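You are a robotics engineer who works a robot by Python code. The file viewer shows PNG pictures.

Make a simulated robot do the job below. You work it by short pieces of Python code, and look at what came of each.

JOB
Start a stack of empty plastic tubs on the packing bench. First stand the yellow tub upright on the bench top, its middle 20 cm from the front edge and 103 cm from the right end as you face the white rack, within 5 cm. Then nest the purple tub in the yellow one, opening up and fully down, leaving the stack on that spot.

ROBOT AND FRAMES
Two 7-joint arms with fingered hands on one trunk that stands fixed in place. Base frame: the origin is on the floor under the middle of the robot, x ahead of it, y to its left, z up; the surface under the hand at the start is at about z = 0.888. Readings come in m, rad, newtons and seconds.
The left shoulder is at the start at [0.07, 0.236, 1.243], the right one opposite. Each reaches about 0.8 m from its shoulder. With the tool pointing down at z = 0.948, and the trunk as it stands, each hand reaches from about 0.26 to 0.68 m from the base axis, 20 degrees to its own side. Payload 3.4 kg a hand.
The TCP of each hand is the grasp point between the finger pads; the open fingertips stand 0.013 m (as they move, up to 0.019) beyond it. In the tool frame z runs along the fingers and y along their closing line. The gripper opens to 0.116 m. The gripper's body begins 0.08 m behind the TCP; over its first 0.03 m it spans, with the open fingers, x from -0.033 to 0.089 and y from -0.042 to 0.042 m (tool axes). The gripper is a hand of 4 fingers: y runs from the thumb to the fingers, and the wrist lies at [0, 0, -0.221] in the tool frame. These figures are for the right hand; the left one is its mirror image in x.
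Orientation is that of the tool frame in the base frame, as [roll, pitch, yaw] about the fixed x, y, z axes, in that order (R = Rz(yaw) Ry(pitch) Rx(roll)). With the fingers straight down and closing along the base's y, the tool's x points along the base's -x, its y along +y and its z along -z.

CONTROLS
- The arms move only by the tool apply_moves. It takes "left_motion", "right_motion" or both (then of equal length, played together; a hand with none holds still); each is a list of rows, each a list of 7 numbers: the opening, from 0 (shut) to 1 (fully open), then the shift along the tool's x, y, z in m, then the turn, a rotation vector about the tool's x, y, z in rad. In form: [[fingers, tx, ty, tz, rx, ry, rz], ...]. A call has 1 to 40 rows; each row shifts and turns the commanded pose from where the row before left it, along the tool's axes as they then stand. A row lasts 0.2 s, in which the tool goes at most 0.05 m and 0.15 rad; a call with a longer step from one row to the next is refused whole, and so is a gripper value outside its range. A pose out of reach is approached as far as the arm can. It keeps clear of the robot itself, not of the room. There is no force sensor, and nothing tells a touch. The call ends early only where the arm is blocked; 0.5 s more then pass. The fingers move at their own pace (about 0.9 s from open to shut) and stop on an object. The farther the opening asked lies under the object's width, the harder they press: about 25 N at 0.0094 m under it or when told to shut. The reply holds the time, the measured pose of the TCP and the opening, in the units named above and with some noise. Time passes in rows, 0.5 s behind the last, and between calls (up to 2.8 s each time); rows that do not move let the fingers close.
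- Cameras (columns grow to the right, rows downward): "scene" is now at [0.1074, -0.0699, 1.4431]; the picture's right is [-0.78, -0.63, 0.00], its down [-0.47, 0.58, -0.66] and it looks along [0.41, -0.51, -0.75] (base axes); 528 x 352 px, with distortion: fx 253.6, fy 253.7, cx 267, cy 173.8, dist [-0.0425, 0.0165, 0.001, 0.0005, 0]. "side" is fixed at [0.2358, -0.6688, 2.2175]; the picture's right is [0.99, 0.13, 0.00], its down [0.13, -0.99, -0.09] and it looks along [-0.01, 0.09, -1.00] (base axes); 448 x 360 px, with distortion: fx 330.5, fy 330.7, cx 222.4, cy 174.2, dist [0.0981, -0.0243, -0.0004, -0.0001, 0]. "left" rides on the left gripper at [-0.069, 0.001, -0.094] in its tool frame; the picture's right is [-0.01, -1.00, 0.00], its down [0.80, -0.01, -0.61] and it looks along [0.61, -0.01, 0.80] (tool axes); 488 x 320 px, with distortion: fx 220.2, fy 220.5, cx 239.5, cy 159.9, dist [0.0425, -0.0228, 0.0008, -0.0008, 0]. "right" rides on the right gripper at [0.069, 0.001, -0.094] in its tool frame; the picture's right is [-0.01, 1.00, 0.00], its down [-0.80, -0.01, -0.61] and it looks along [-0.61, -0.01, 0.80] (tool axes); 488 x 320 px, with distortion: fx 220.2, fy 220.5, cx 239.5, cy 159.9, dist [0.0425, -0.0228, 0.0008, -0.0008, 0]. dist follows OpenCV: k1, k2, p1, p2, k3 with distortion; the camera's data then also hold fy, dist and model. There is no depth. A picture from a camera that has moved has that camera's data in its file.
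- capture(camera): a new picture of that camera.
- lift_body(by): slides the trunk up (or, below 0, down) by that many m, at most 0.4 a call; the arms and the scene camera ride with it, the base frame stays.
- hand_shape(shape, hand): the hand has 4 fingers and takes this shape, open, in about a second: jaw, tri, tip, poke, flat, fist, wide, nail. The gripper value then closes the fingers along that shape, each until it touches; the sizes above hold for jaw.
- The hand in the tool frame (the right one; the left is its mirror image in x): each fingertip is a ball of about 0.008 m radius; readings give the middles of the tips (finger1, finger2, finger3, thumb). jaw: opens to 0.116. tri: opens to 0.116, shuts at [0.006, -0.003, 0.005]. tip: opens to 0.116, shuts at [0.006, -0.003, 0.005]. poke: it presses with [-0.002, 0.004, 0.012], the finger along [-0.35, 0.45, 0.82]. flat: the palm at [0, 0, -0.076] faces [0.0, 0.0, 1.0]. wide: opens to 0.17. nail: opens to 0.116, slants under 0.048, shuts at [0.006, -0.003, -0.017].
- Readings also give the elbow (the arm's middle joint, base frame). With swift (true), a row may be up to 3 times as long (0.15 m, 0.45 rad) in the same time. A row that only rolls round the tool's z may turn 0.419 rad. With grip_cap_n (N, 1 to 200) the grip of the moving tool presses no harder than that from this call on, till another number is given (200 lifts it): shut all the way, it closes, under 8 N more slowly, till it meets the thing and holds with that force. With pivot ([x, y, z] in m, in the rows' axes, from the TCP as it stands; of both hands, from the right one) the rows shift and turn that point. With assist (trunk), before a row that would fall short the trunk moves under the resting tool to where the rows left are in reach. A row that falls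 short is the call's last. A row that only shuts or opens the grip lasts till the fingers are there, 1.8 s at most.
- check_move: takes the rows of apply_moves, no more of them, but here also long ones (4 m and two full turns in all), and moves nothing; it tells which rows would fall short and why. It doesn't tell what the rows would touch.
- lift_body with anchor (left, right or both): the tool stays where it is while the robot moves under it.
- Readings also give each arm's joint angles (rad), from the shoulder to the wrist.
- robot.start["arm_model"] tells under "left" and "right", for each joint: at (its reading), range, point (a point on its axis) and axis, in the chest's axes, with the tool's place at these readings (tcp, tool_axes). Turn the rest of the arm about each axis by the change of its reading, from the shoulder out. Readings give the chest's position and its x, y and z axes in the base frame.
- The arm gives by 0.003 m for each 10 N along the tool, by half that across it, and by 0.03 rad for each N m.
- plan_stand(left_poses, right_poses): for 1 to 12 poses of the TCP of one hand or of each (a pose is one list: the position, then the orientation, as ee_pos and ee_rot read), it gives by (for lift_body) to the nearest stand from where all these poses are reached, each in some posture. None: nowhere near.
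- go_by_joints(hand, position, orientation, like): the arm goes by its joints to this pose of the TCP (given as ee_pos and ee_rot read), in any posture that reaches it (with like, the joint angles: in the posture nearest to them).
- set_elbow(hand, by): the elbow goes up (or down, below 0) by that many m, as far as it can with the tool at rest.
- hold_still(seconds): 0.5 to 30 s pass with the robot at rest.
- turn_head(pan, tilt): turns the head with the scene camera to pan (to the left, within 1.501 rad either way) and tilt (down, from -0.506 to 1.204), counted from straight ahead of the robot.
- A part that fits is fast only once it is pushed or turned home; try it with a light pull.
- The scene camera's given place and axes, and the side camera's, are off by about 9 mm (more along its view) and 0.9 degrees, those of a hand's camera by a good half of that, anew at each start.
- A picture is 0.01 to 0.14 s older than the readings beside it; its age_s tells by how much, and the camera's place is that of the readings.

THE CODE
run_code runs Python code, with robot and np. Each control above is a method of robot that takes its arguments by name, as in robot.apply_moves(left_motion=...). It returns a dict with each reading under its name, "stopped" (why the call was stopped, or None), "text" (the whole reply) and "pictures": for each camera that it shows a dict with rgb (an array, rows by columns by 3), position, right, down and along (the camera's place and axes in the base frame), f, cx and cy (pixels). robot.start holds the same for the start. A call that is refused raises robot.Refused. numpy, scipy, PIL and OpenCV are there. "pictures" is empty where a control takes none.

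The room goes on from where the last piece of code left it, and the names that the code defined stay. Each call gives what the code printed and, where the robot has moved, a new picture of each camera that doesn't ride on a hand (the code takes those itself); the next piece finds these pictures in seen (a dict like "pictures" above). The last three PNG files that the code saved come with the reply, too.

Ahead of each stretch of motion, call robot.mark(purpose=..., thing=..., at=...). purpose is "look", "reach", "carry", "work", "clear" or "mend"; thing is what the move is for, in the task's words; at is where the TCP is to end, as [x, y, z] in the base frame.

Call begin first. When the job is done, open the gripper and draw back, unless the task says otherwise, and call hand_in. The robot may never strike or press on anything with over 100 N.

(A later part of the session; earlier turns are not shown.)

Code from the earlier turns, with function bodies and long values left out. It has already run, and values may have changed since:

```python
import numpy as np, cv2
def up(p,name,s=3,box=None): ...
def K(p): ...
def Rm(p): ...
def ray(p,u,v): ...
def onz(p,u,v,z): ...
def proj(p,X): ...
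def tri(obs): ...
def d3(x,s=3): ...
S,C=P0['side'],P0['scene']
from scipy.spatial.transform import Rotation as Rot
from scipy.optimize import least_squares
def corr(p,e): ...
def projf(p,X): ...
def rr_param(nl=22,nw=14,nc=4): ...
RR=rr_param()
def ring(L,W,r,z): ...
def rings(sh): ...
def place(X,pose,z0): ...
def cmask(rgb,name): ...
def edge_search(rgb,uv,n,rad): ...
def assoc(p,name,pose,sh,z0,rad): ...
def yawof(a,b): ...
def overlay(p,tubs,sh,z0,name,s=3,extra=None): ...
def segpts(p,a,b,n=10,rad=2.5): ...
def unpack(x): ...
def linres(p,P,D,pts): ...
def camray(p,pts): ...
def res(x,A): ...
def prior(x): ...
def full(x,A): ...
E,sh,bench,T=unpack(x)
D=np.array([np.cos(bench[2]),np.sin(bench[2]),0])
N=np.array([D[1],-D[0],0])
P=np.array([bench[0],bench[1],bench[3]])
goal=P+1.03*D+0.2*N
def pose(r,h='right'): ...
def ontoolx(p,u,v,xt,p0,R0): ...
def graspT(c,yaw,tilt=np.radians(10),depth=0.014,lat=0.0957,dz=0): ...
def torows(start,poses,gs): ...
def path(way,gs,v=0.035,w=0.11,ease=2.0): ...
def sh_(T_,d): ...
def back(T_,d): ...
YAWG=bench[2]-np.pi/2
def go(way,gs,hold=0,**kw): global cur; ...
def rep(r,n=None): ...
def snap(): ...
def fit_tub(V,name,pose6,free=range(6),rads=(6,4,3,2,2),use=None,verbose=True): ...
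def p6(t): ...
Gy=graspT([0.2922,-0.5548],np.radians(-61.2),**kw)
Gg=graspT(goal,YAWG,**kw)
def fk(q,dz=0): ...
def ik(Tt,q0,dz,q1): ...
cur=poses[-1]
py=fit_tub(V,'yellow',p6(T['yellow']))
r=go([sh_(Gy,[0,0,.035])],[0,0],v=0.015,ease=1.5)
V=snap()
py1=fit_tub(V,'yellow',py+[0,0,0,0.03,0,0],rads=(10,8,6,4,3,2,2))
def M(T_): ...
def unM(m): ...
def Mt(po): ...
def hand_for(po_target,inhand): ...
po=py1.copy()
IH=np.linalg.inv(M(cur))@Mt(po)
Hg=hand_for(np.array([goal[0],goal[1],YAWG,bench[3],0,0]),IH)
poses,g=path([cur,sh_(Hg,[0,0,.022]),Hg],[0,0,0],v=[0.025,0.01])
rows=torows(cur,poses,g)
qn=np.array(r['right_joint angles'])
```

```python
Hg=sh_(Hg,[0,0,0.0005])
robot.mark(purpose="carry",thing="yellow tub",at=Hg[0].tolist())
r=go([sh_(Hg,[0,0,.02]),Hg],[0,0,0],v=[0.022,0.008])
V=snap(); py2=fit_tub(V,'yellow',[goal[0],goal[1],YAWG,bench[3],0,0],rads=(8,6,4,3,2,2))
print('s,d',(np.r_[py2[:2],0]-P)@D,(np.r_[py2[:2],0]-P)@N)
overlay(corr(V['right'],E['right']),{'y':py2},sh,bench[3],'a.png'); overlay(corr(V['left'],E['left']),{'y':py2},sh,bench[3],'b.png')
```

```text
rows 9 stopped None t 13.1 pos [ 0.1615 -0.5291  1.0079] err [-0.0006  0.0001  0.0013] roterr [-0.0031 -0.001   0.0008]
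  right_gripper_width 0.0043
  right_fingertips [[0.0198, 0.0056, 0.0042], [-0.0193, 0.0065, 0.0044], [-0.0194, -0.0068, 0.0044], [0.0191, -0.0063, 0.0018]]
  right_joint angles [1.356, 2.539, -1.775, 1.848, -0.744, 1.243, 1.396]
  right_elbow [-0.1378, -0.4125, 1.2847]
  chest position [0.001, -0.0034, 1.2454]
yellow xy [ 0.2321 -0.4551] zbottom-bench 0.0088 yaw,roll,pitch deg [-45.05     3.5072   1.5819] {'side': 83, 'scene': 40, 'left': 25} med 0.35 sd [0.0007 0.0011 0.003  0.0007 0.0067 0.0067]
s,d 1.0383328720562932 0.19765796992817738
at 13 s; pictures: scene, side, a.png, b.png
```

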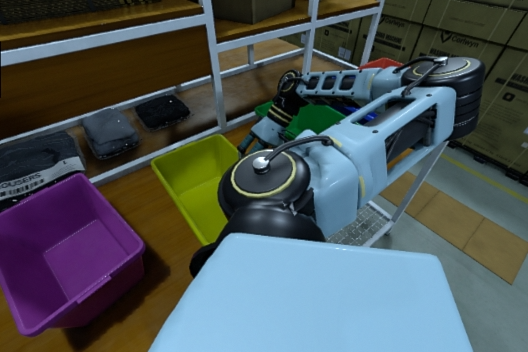

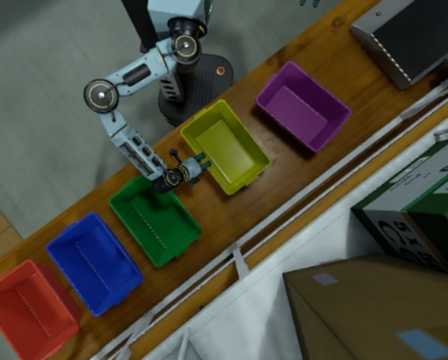

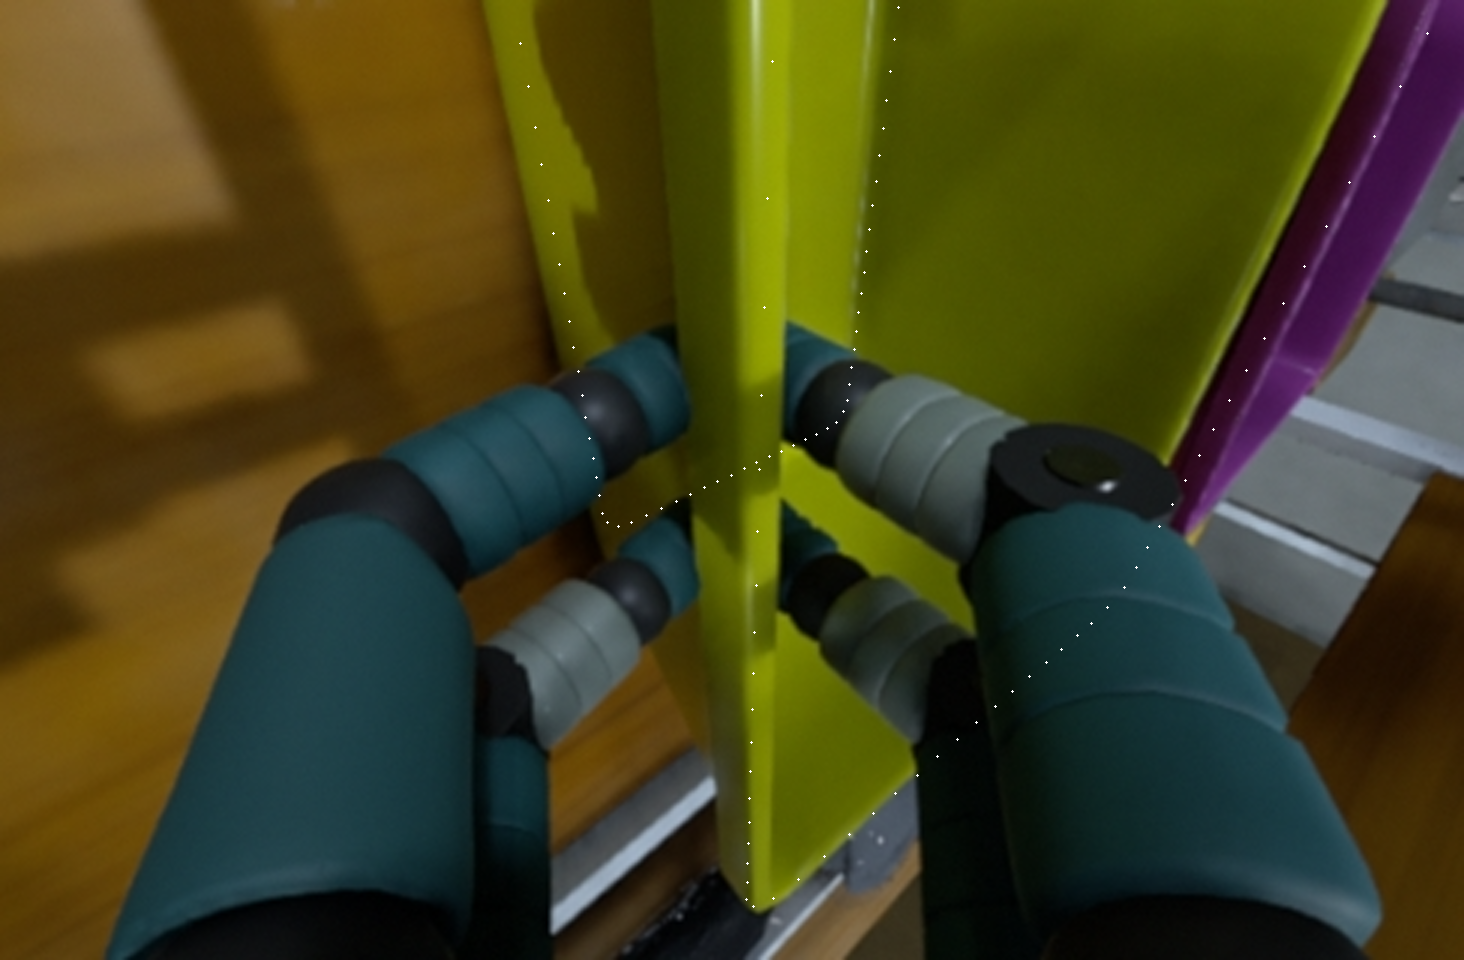

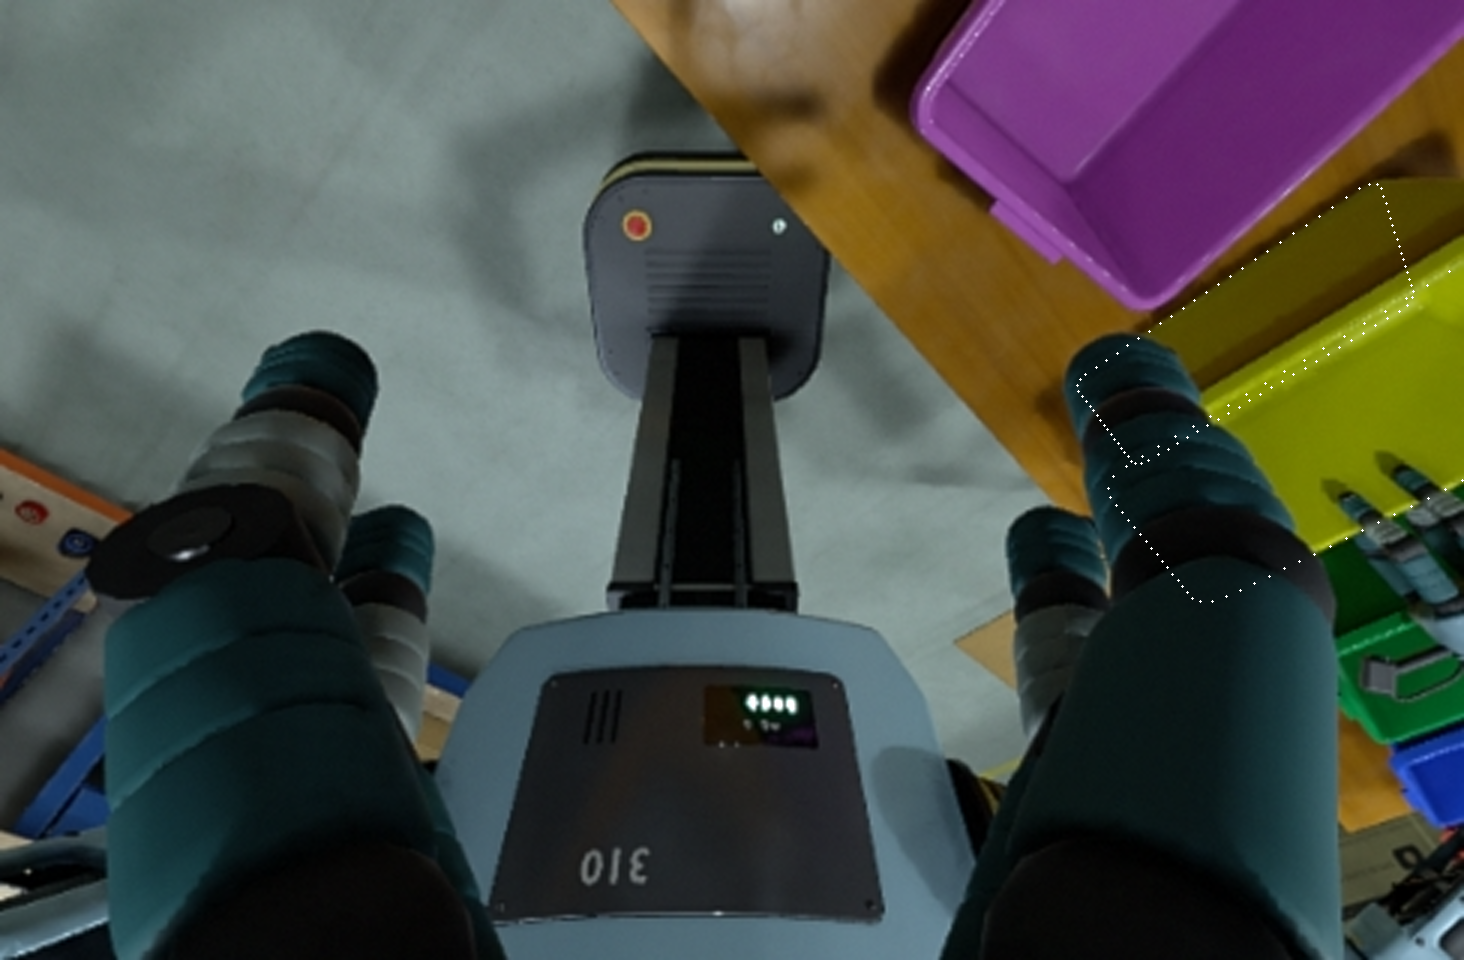

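```python
def assoc(p,name,pose,sh,z0,rad):
    rs=[place(x,pose,z0) for x in rings(sh)]; rgb=p['rgb']; Hh,Ww=rgb.shape[:2]; m=cmask(rgb,name)
    pj=[projf(p,x) for x in rs]; out=[]
    L,W,r,H,h,Lb,Wb=sh
    cs=[(x-p['position'])@Rm(p) for x in rs+[place(ring(L-0.016,W-0.016,0.012,H-0.004),pose,z0)]]
    oks=[c[:,2]>0.02 for c in cs]
    if min(o.sum() for o in oks)<10: return out
    und=[c[:,:2]/np.maximum(c[:,2:],0.02)*p['f'] for c in cs]
    hulls=[cv2.convexHull(np.vstack([und[a][oks[a]],und[b][oks[b]]]).astype(np.float32)) for a,b in((0,1),(2,3))]
    for k in range(3):
        uv,ok=pj[k]; hc=hulls[k//2].reshape(-1,2).mean(0)
        for i in range(len(RR)):
            if not (ok[i] and ok[i-1] and ok[(i+1)%len(RR)]) or not(5<uv[i,0]<Ww-6 and 5<uv[i,1]<Hh-6): continue
            if k<2 and abs(RR[i,2])>0.99 and abs(RR[i,1])<0.5: continue
            if max(cv2.pointPolygonTest(hh,tuple(map(float,und[k][i])),True) for hh in hulls)>0.15: continue
            tg=uv[(i+1)%len(RR)]-uv[i-1]; tg/=np.linalg.norm(tg); n=np.array([tg[1],-tg[0]])
            if n@(und[k][i]-hc)<0: n=-n
            e=edge_search(rgb,uv[i],n,rad)
            if e is None or e[1]<14: continue
            q=uv[i]+e[0]*n
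            a=np.round(q-2*n).astype(int); b=np.round(q+2.5*n).astype(int)
            if min(a.min(),b.min())<0 or max(a[0],b[0])>=Ww or max(a[1],b[1])>=Hh: continue
            if m[a[1],a[0]] and not m[b[1],b[0]]: out.append((k,i,q,n))
    return out
g0=[goal[0],goal[1],YAWG,bench[3],0,0]
py2=fit_tub(V,'yellow',g0,rads=(5,4,3,2,2))
fit_tub(V,'yellow',g0,rads=(5,4,3,2,2),use=['right','side'])
fit_tub(V,'yellow',g0,rads=(5,4,3,2,2),use=['right','side','left'])
fit_tub(V,'purple',p6(T['purple']),use=['scene'],free=[0,1,2])
fit_tub(V,'purple',p6(T['purple']),use=['left'],free=[0,1,2])
fit_tub(V,'purple',p6(T['purple']),use=['side'],free=[0,1,2])
overlay(corr(V['right'],E['right']),{'y':py2,'p':T['purple']},sh,bench[3],'a.png'); overlay(corr(V['scene'],E['scene']),{'y':py2,'p':T['purple']},sh,bench[3],'b.png')
```

```text
yellow xy [ 0.2302 -0.4607] zbottom-bench 0.0034 yaw,roll,pitch deg [-44.8736   1.4281   0.2456] {'side': 82, 'scene': 40, 'left': 26, 'right': 34} med 0.55 sd [0.0005 0.0004 0.0022 0.0003 0.0024 0.0033]
yellow xy [ 0.2305 -0.4603] zbottom-bench 0.003 yaw,roll,pitch deg [-45.1344   1.4178   0.0003] {'right': 34, 'side': 85} med 0.44 sd [0.0007 0.0004 0.0029 0.0003 0.0028 0.0033]
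yellow xy [ 0.2291 -0.4602] zbottom-bench 0.0039 yaw,roll,pitch deg [-45.2372   0.9986   0.5523] {'right': 34, 'side': 80, 'left': 26} med 0.45 sd [0.0006 0.0004 0.0027 0.0003 0.0027 0.0035]
purple xy [ 0.4917 -0.281 ] zbottom-bench 0.0 yaw,roll,pitch deg [-33.5065   0.       0.    ] {'scene': 47} med 0.2 sd [0.0006 0.0004 0.0029]
purple xy [ 0.4886 -0.2805] zbottom-bench 0.0 yaw,roll,pitch deg [-33.2354   0.       0.    ] {'left': 28} med 0.05 sd [0.0003 0.0004 0.0039]
purple xy [ 0.4961 -0.2727] zbottom-bench 0.0 yaw,roll,pitch deg [-33.1505   0.       0.    ] {'side': 78} med 0.55 sd [0.0007 0.0005 0.0054]
at 13 s; pictures: a.png, b.png
```

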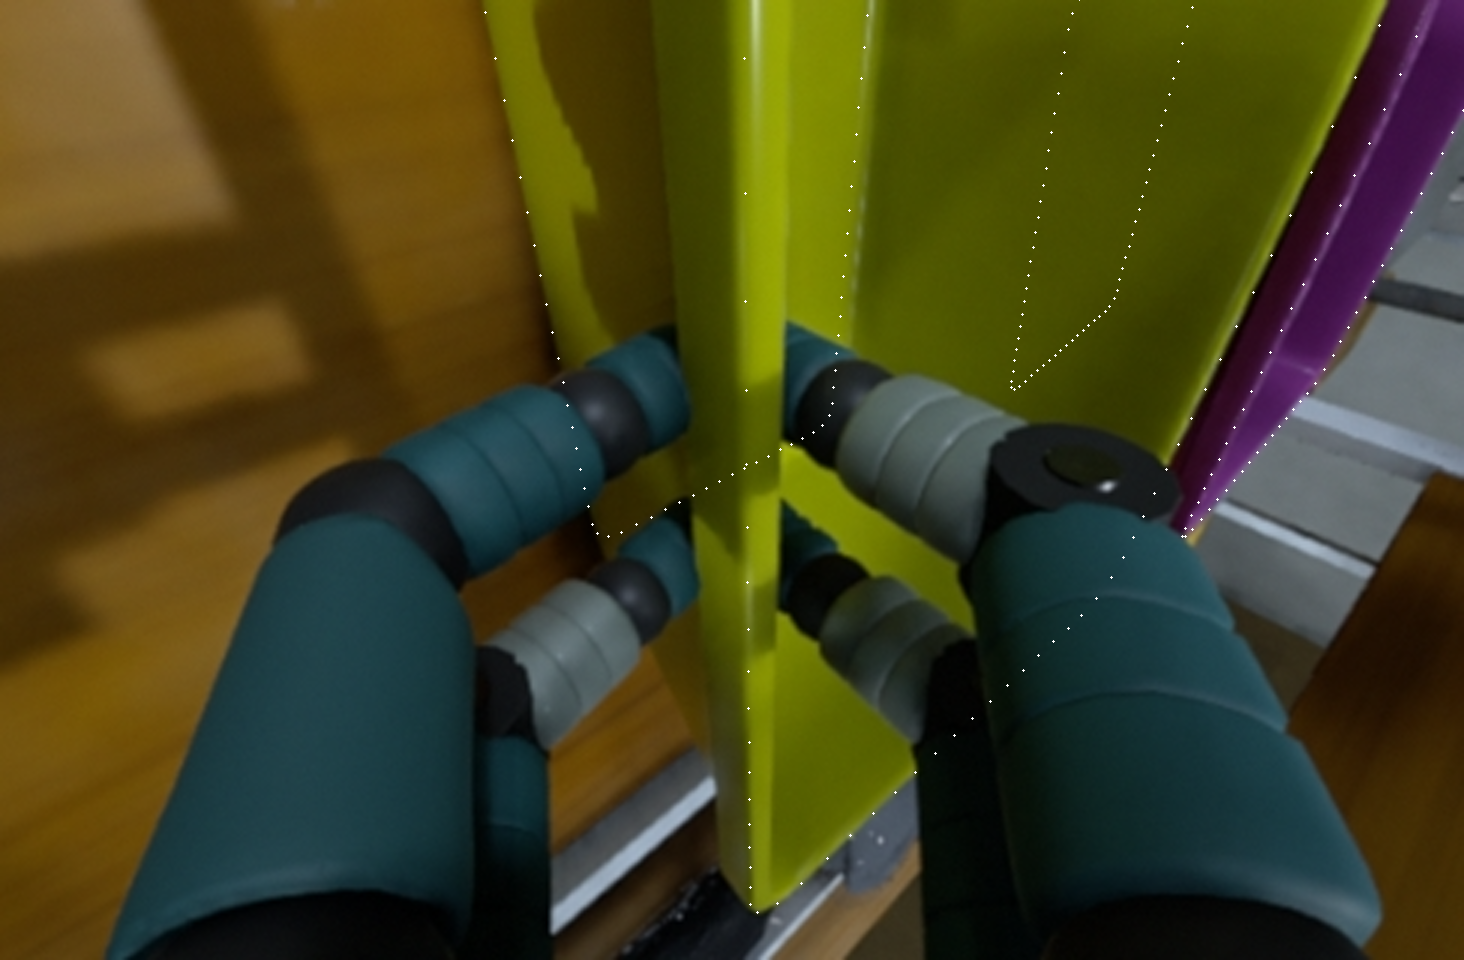

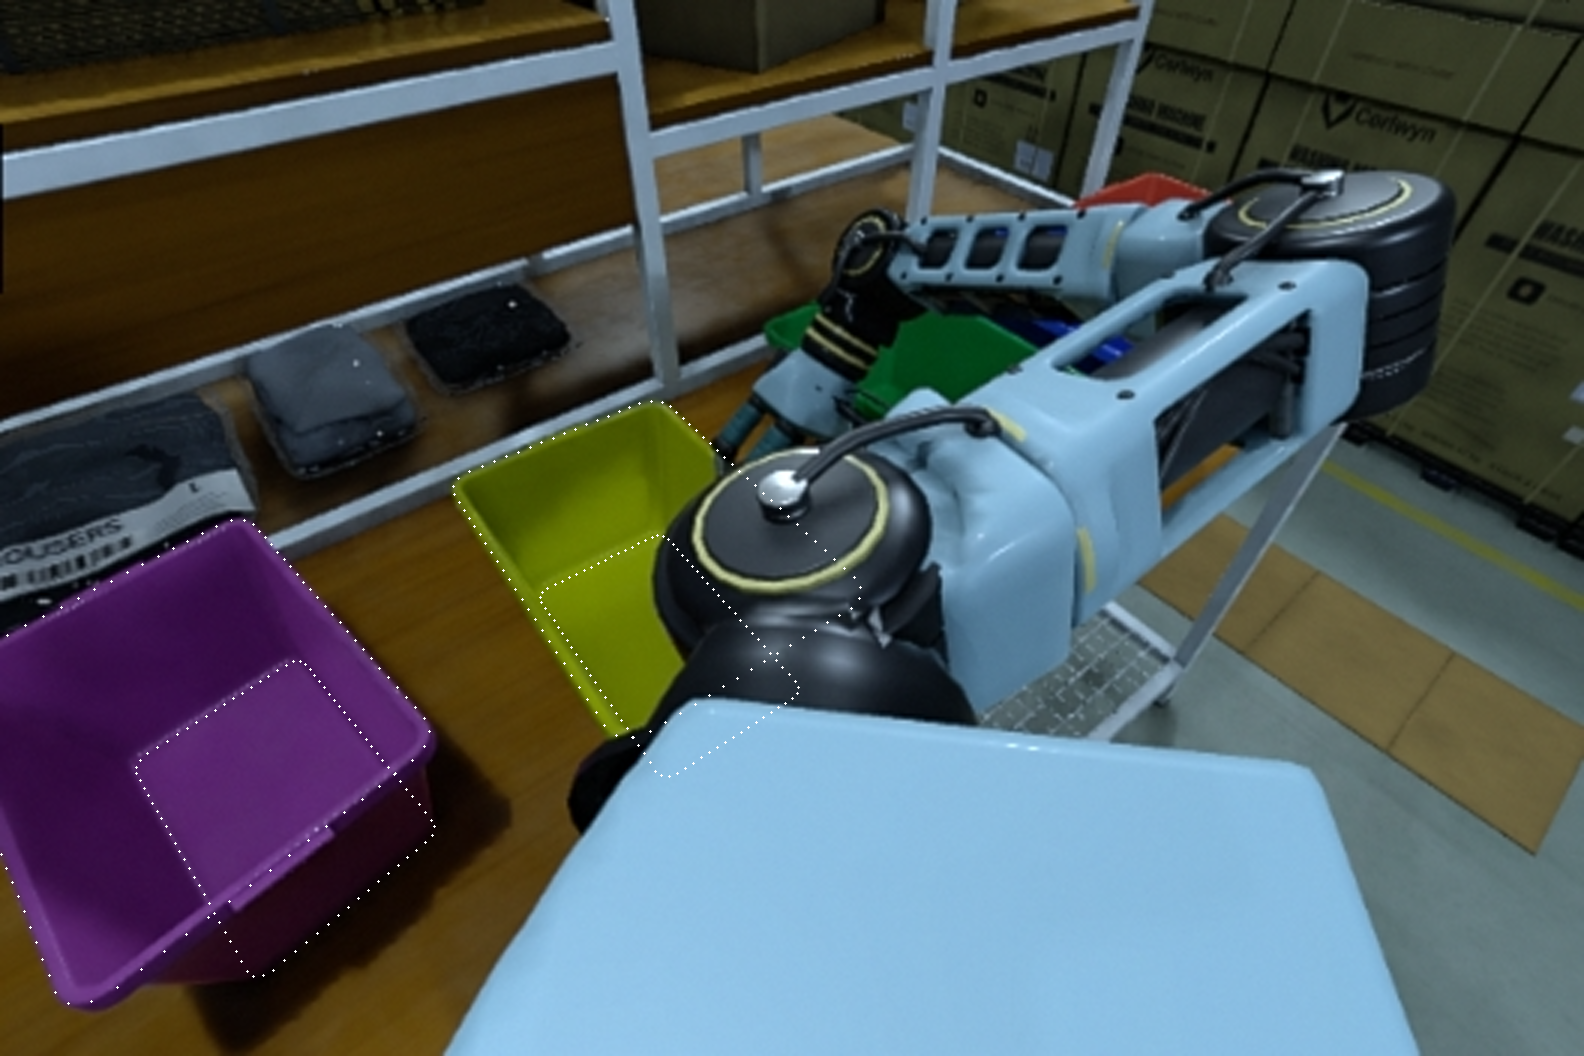

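```python
print(V['side']['position'],S['position'],V['side']['along'],S['along'])
Hd=sh_(cur,[0,0,-0.003])
yc=[0.229,-0.4615]
Gp=graspT(T['purple'],T['purple'][2],tilt=np.radians(37),depth=0.0185,lat=0.091)
W2=graspT(yc,YAWG,tilt=np.radians(27),depth=0.018,lat=0.095,dz=0.035)
W3=graspT(yc,YAWG+0.03,tilt=np.radians(20),depth=0.018,lat=0.07,dz=0.085)
W4=graspT(T['purple'],T['purple'][2],tilt=np.radians(33),depth=0.018,lat=0.125,dz=0.085)
W5=graspT(T['purple'],T['purple'][2],tilt=np.radians(37),depth=0.018,lat=0.102,dz=0.035)
poses,g=path([Hd,W2,W3,W4,W5,Gp],[.6,.6,.6,.55,.5,.45],v=[0.022,0.03,0.04,0.028,0.018],w=0.11)
rows0=torows(cur,[Hd,Hd],[0,0.6]); rows1=torows(Hd,poses,g)
print(len(rows1),robot.check_move(right_motion=rows0+rows1)['text'])
for (p,Q),gg in zip(poses,g):
    yt=0.008+0.058*gg; pts=np.array([[sx,-yt,0.007] for sx in(-.019,.019)]+[[sx,-0.058,-0.041] for sx in(-.019,.019)])@Q.T+p
    print(p,'outer tip s,z',((pts[0]-P)@D).round(3),(pts[0,2]-0.008).round(3),'knuckle',((pts[2]-P)@D).round(3),(pts[2,2]-0.012).round(3))
```

```text
[ 0.2358 -0.6688  2.2175] [ 0.2358 -0.6688  2.2175] [-0.0111  0.0871 -0.9961] [-0.0111  0.0871 -0.9961]
18 right hand would fall short: row 5, 6, 7 (row 5: joint 2 at its end (1 is at the shoulder); short by 0.009 m and 0.035 rad; another posture of the arm reaches the last pose; with assist the robot looks for a place from which the rows are in reach)
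right fingertips at the last pose, as now bent (base frame): [[0.426, -0.339, 1.01], [0.458, -0.359, 1.01], [0.452, -0.368, 1.002], [0.42, -0.348, 1.004]]
[ 0.162  -0.5292  1.0076] outer tip s,z 0.907 0.968 knuckle 0.865 0.992
[ 0.162  -0.5292  1.0205] outer tip s,z 0.904 0.983 knuckle 0.865 1.011
[ 0.162  -0.5289  1.0401] outer tip s,z 0.902 1.006 knuckle 0.866 1.037
[ 0.166  -0.5251  1.0677] outer tip s,z 0.906 1.036 knuckle 0.873 1.07
[ 0.178  -0.515   1.0931] outer tip s,z 0.92 1.064 knuckle 0.89 1.1
[ 0.1959 -0.5031  1.0944] outer tip s,z 0.942 1.065 knuckle 0.911 1.101
[ 0.2264 -0.487   1.0944] outer tip s,z 0.976 1.064 knuckle 0.944 1.1
[ 0.2654 -0.468   1.0944] outer tip s,z 1.019 1.063 knuckle 0.986 1.098
[ 0.3081 -0.4474  1.0944] outer tip s,z 1.065 1.062 knuckle 1.031 1.095
[ 0.3498 -0.4269  1.0944] outer tip s,z 1.111 1.061 knuckle 1.075 1.092
[ 0.386  -0.4078  1.0944] outer tip s,z 1.152 1.06 knuckle 1.114 1.089
[ 0.4118 -0.3916  1.0944] outer tip s,z 1.184 1.059 knuckle 1.144 1.087
[ 0.4236 -0.3795  1.0913] outer tip s,z 1.202 1.055 knuckle 1.161 1.081
[ 0.4299 -0.3698  1.0647] outer tip s,z 1.216 1.029 knuckle 1.173 1.052
[ 0.4341 -0.3631  1.0398] outer tip s,z 1.225 1.004 knuckle 1.18 1.026
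[ 0.4373 -0.3582  1.0228] outer tip s,z 1.232 0.988 knuckle 1.186 1.009
[ 0.4389 -0.3558  1.012 ] outer tip s,z 1.236 0.978 knuckle 1.189 0.998
[ 0.4392 -0.3553  1.0089] outer tip s,z 1.236 0.975 knuckle 1.189 0.995
at 13 s; pictures: scene, side
```

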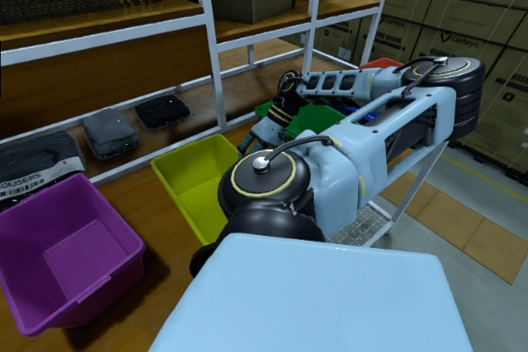

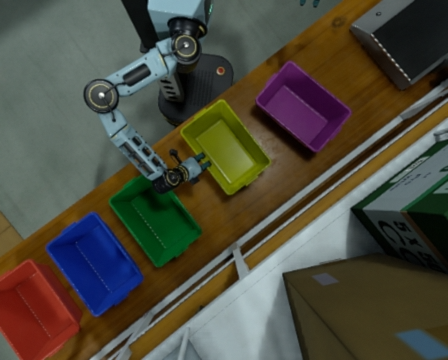

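```python
W2=sh_(graspT(yc,YAWG,tilt=np.radians(24),depth=0.018,lat=0.095,dz=0.035),0.02*N)
W3=sh_(graspT(yc,YAWG+0.05,tilt=np.radians(16),depth=0.018,lat=0.07,dz=0.083),0.04*N)
poses,g=path([Hd,W2,W3,W4,W5,Gp],[.6,.6,.6,.55,.5,.45],v=[0.022,0.03,0.04,0.028,0.018],w=0.11)
rows0=torows(cur,[Hd,Hd],[0,0.6]); rows1=torows(Hd,poses,g)
c=robot.check_move(right_motion=rows0+rows1); print(len(rows1),c['text'])
if 'every row is in reach' in c['text']:
    robot.mark(purpose="clear",thing="yellow tub",at=W3[0].tolist())
    r=robot.apply_moves(right_motion=rows0); cur=Hd; rep(r,2)
    V=snap(); py3=fit_tub(V,'yellow',g0,rads=(5,4,3,2,2),use=['right','scene','left'])
    overlay(corr(V['right'],E['right']),{'y':py3},sh,bench[3],'a.png')
```

```text
19 every row is in reach
right fingertips at the last pose, as now bent (base frame): [[0.426, -0.339, 1.009], [0.458, -0.359, 1.01], [0.452, -0.368, 1.002], [0.42, -0.348, 1.004]]
rows 2 stopped None t 14.6 pos [ 0.1611 -0.5297  1.0032] err [-0.001  -0.0005 -0.0004] roterr [-0.0011 -0.0001  0.0028]
  right_gripper_width 0.069
  right_fingertips [[0.0182, 0.0418, 0.0047], [-0.0188, 0.043, 0.005], [-0.0186, -0.0426, 0.0049], [0.0171, -0.0425, 0.0049]]
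  right_joint angles [1.358, 2.536, -1.787, 1.843, -0.747, 1.236, 1.389]
  right_elbow [-0.1378, -0.4132, 1.2822]
  chest position [0.001, -0.0031, 1.2453]
yellow xy [ 0.2295 -0.4641] zbottom-bench 0.0017 yaw,roll,pitch deg [-44.6394  -0.038    0.4331] {'right': 30, 'scene': 38, 'left': 26} med 0.24 sd [0.001  0.0009 0.0025 0.0002 0.0024 0.0031]
at 15 s; pictures: scene, side, a.png
```

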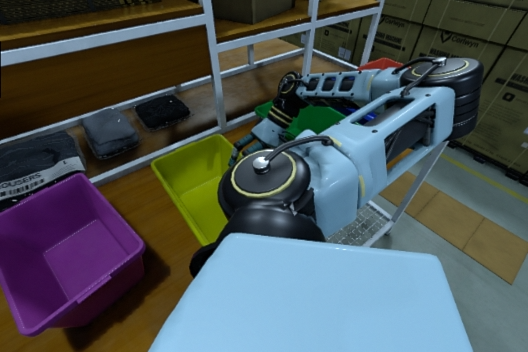

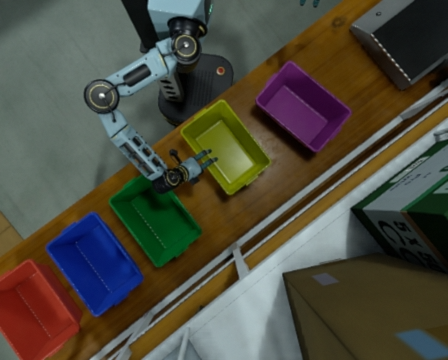

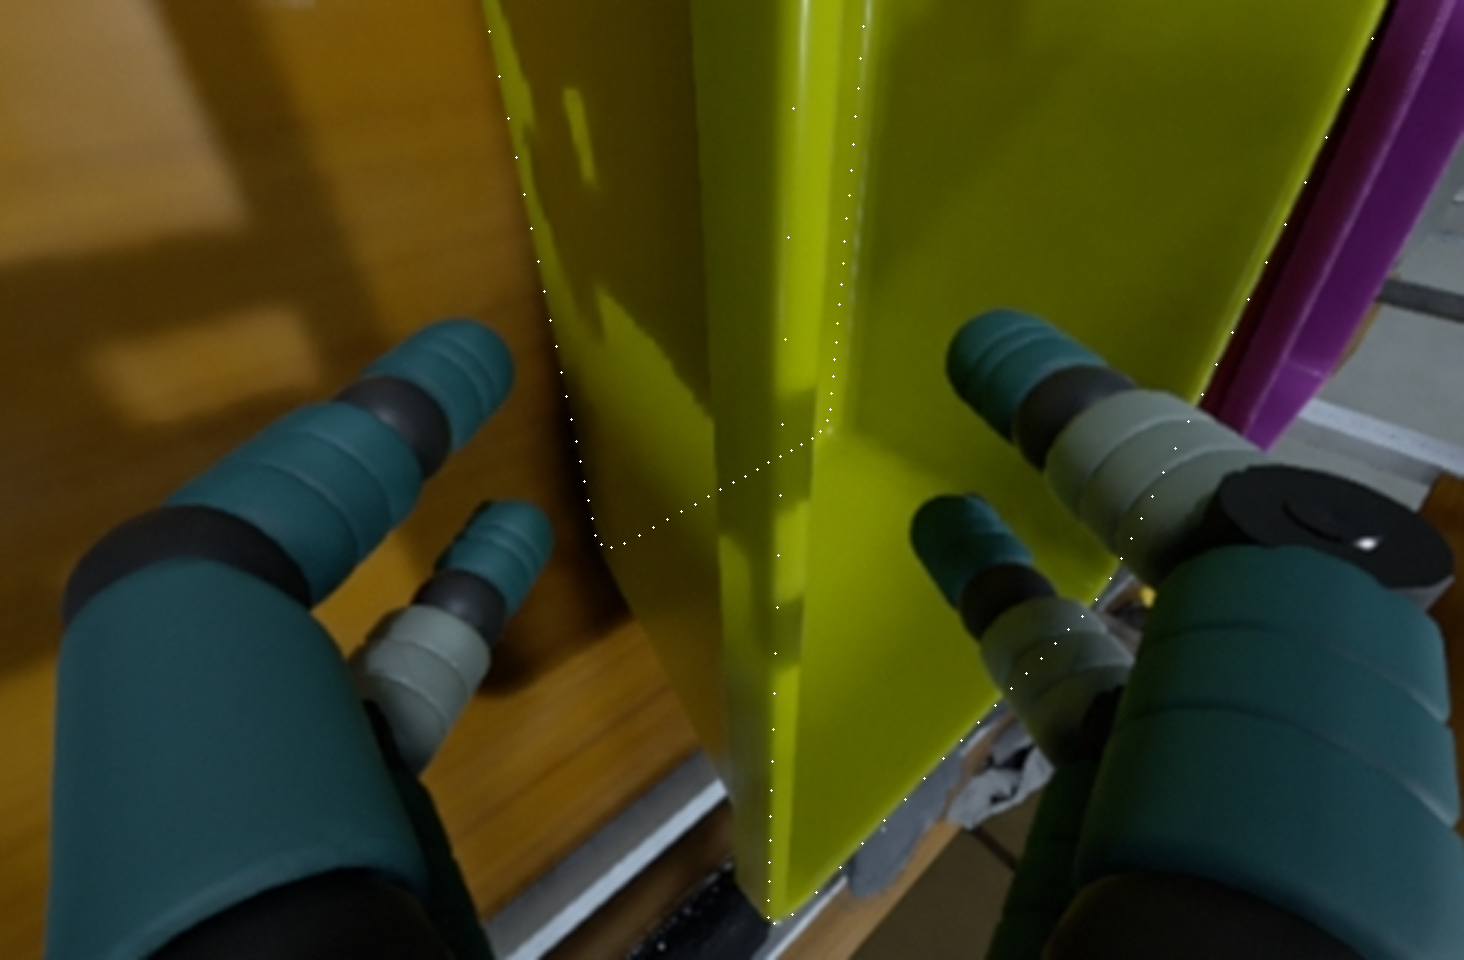

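```python
robot.mark(purpose="reach",thing="purple tub",at=Gp[0].tolist())
r=robot.apply_moves(right_motion=rows1); cur=poses[-1]; rep(r,len(rows1))
V=snap()
def reg_side(V):
    # re-register the side camera on the three untouched tubs
    e=E['side'].copy(); rs=np.array(rings(sh))
    for rad in(4,3,2):
        A={n:assoc(corr(V['side'],e),n,T[n],sh,bench[3],rad) for n in('green','blue','red')}
        A={n:tuple(np.array(t) for t in zip(*a)) for n,a in A.items() if len(a)>2}
        def f(y):
            p=corr(V['side'],np.r_[y,e[3:]]); o=np.concatenate([((projf(p,place(rs[k,i],T[n],bench[3]))[0]-q)*nn).sum(1)/0.7 for n,(k,i,q,nn) in A.items()])
            return np.r_[np.sign(o)*np.sqrt(np.log1p(o*o)),(y-Eside0[:3])/0.004]
        e[:3]=least_squares(f,e[:3],x_scale=0.01).x
    return e
Eside0=E['side'].copy()
print('side drift',reg_side(V)-Eside0)
py3=fit_tub(V,'yellow',g0,free=[0,1,2],rads=(5,4,3,2,2),use=['scene','left']); fit_tub(V,'yellow',g0,free=[0,1,2],use=['side'])
pp=fit_tub(V,'purple',p6(T['purple']),free=[0,1,2],use=['right','scene','left']); fit_tub(V,'purple',p6(T['purple']),free=[0,1,2],use=['side'])
overlay(corr(V['right'],E['right']),{'p':pp},sh,bench[3],'a.png');overlay(corr(V['side'],E['side']),{**T,'yellow':py3},sh,bench[3],'b.png')
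```

```text
rows 19 stopped None t 18.8 pos [ 0.4376 -0.3538  1.0105] err [-0.0016  0.0015  0.0016] roterr [ 0.0012 -0.0017 -0.0027]
  right_gripper_width 0.0519
  right_fingertips [[0.0194, 0.034, 0.0044], [-0.0191, 0.0338, 0.006], [-0.0195, -0.0343, 0.005], [0.018, -0.0336, 0.0043]]
  right_joint angles [0.723, 1.716, -0.962, 1.936, -1.007, 0.883, 2.145]
  right_elbow [0.0737, -0.5103, 1.2644]
  chest position [0.0032, -0.0023, 1.2417]
side drift [ 0.0004 -0.0003 -0.0013  0.      0.      0.    ]
yellow xy [ 0.2251 -0.4603] zbottom-bench 0.0 yaw,roll,pitch deg [-44.6958   0.       0.    ] {'scene': 36, 'left': 28} med 0.52 sd [0.0009 0.0009 0.0037]
yellow xy [ 0.2302 -0.4605] zbottom-bench 0.0 yaw,roll,pitch deg [-45.2979   0.       0.    ] {'side': 63} med 0.29 sd [0.0006 0.0005 0.0056]
purple xy [ 0.4896 -0.2793] zbottom-bench 0.0 yaw,roll,pitch deg [-33.2692   0.       0.    ] {'right': 19, 'scene': 39, 'left': 25} med 0.28 sd [0.0003 0.0002 0.0025]
purple xy [ 0.4953 -0.2726] zbottom-bench 0.0 yaw,roll,pitch deg [-33.3325   0.       0.    ] {'side': 72} med 0.39 sd [0.0007 0.0006 0.0052]
at 19 s; pictures: scene, side, a.png, b.png
```

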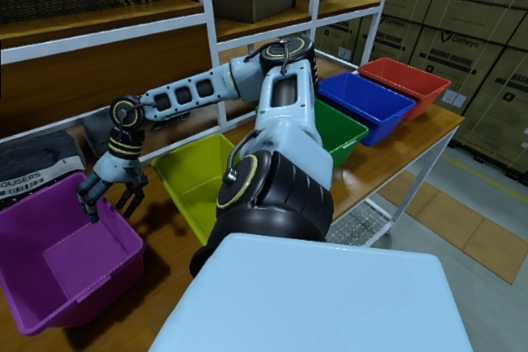

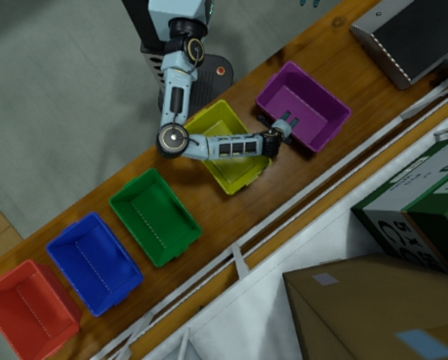

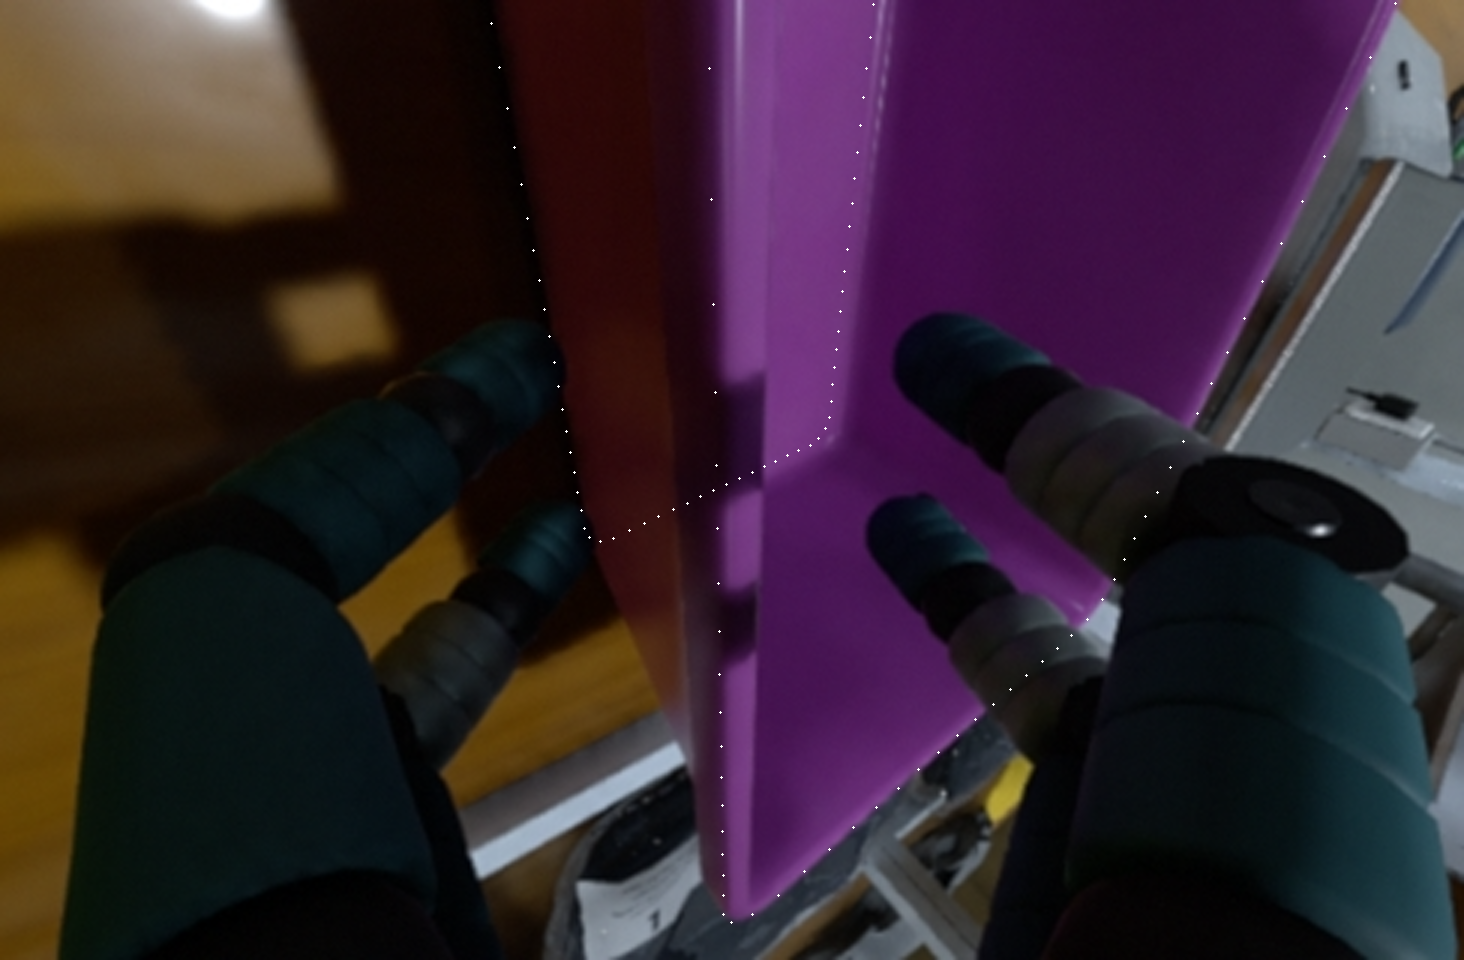

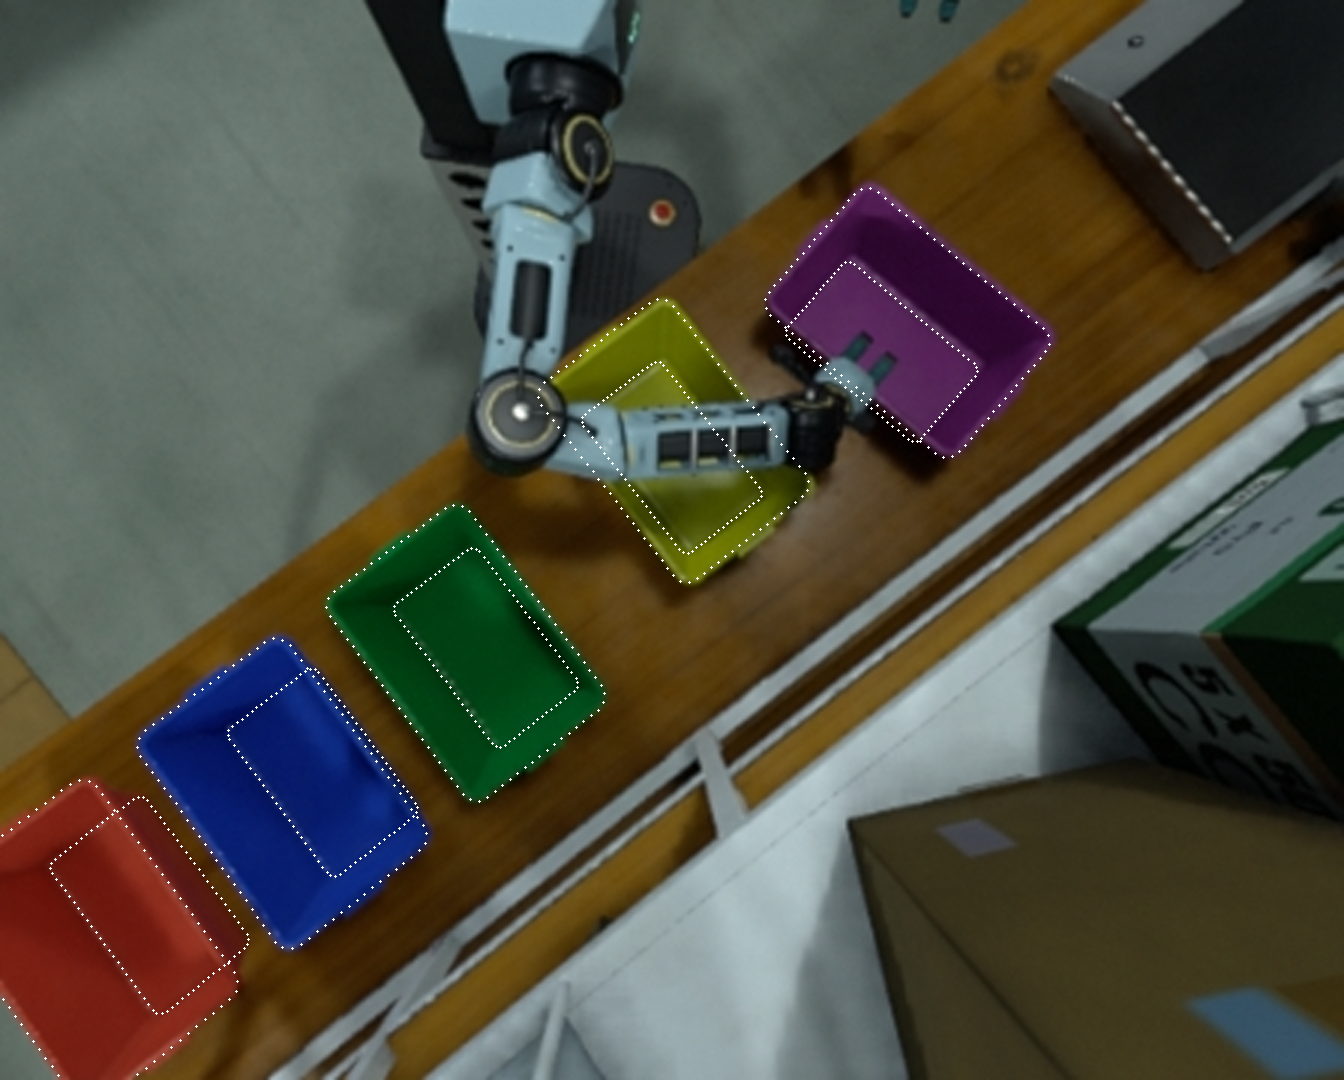

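```python
Gp2=sh_(cur,[0.001,-0.001,-0.001])
robot.mark(purpose="reach",thing="purple tub",at=Gp2[0].tolist())
r=robot.apply_moves(right_motion=torows(cur,[Gp2,Gp2],[0.3,0])); cur=Gp2; rep(r,2); print(r['trunk travel left (down, up)'])
V=snap(); pp=fit_tub(V,'purple',p6(T['purple']),use=['right','scene','left'],rads=(4,3,2,2))
overlay(corr(V['right'],E['right']),{'p':pp},sh,bench[3],'a.png')
```

```text
rows 2 stopped None t 21.2 pos [ 0.4392 -0.355   1.008 ] err [-0.001   0.0013  0.0001] roterr [ 0.0032  0.0023 -0.0047]
  right_gripper_width 0.002
  right_fingertips [[0.0195, 0.0072, 0.0039], [-0.018, 0.0053, 0.0036], [-0.0196, -0.0076, 0.0026], [0.0178, -0.0084, 0.0043]]
  right_joint angles [0.721, 1.71, -0.962, 1.93, -1.009, 0.885, 2.143]
  right_elbow [0.0729, -0.5086, 1.265]
  chest position [0.0031, -0.0022, 1.2417]
[-0.75, 0.19]
purple xy [ 0.4914 -0.2772] zbottom-bench 0.001 yaw,roll,pitch deg [-33.7724   0.2866  -0.2762] {'right': 18, 'scene': 35, 'left': 26} med 0.16 sd [0.0004 0.0003 0.0026 0.0002 0.0025 0.0023]
at 21 s; pictures: scene, side, a.png
```

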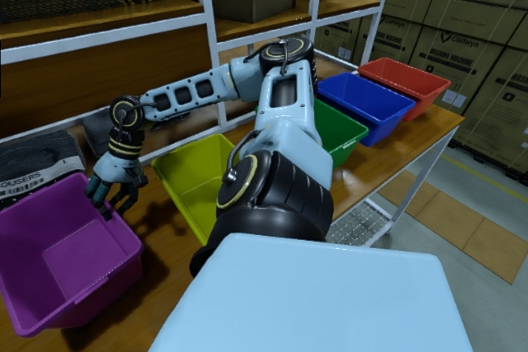

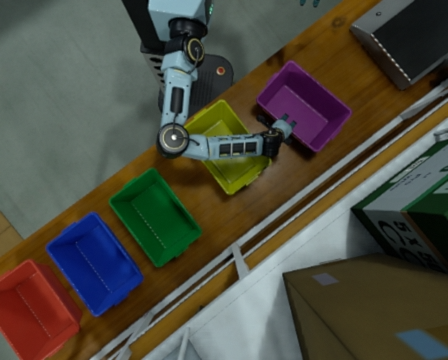

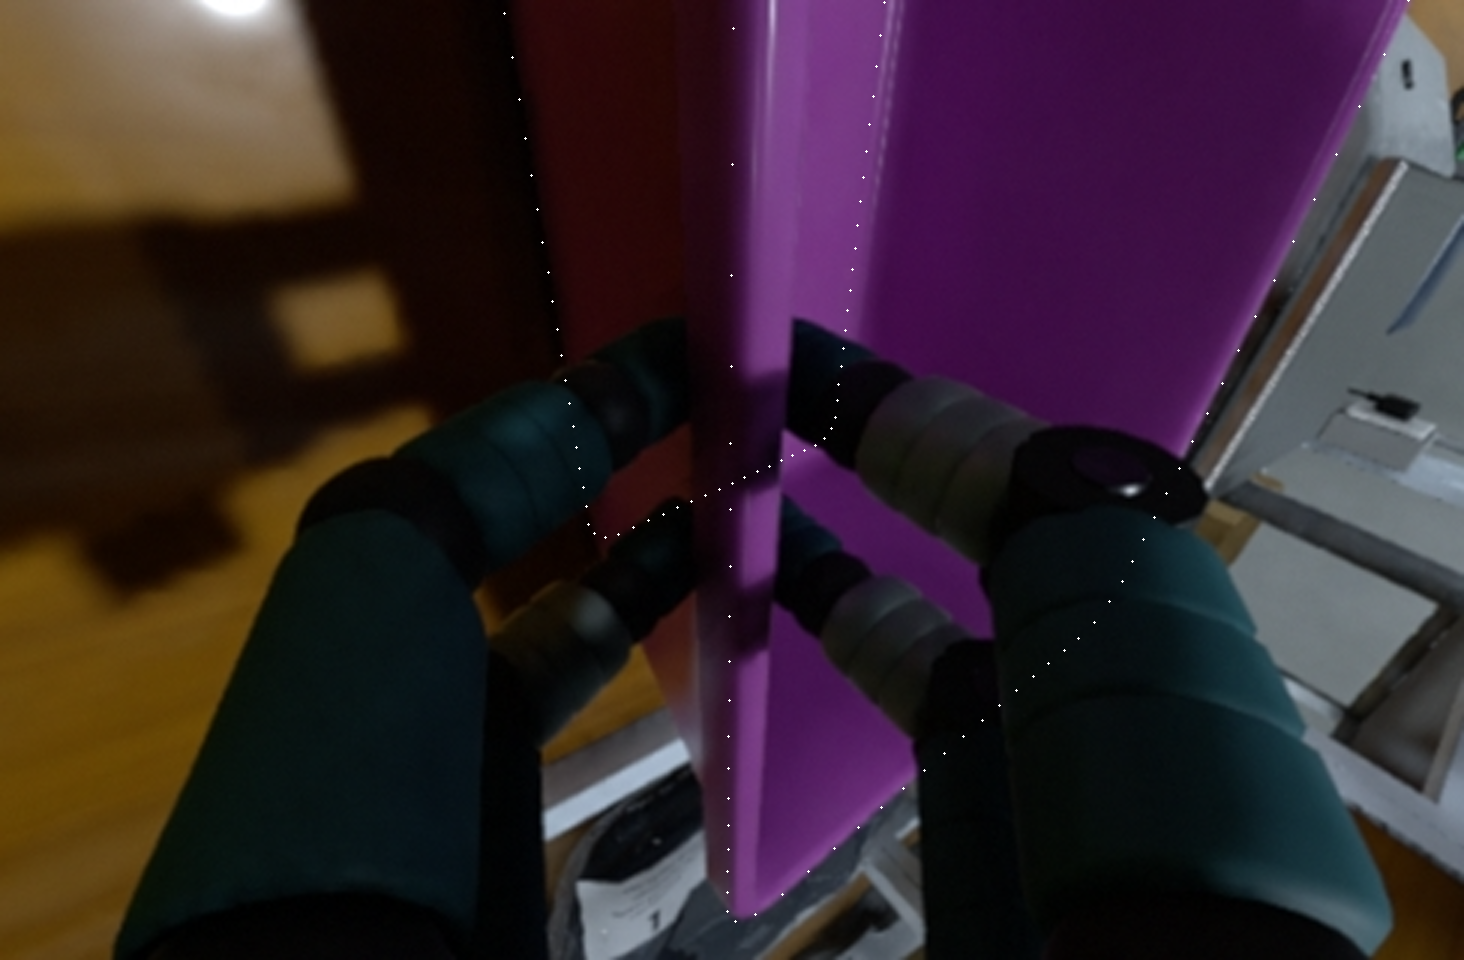

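```python
robot.mark(purpose="carry",thing="purple tub",at=(cur[0]+[0,0,0.18]).tolist())
r=robot.lift_body(by=0.18); cur=sh_(cur,[0,0,0.18]); rep(r); print(r['trunk travel left (down, up)'])
V=snap(); pp1=fit_tub(V,'purple',pp+[0,0,0,0.176,-0.04,0],use=['right','scene','left'],rads=(10,8,6,4,3,2,2))
overlay(corr(V['right'],E['right']),{'p':pp1},sh,bench[3],'a.png');overlay(corr(V['scene'],E['scene']),{'p':pp1,'y':py3},sh,bench[3],'b.png');overlay(corr(V['side'],E['side']),{'p':pp1,'y':py3},sh,bench[3],'c.png')
```

```text
rows None stopped None t 24.0 pos [ 0.441  -0.3568  1.1879] err [ 0.0008 -0.0005 -0.    ] roterr [ 0.0022  0.0005 -0.0023]
  right_gripper_width 0.0035
  right_fingertips [[0.0186, 0.0073, 0.003], [-0.018, 0.0053, 0.0036], [-0.0184, -0.006, 0.0029], [0.0192, -0.0056, 0.0025]]
  right_joint angles [0.745, 1.709, -0.986, 1.929, -1.011, 0.885, 2.143]
  right_elbow [0.0735, -0.5089, 1.4455]
  chest position [0.0037, -0.0031, 1.4221]
[-0.93, 0.01]
purple xy [ 0.4873 -0.2815] zbottom-bench 0.1788 yaw,roll,pitch deg [-33.9482  -2.271    0.6758] {'right': 21, 'scene': 72, 'left': 22} med 0.26 sd [0.0005 0.0002 0.0018 0.0003 0.0025 0.0026]
at 24 s; pictures: scene, side, a.png, b.png, c.png
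```

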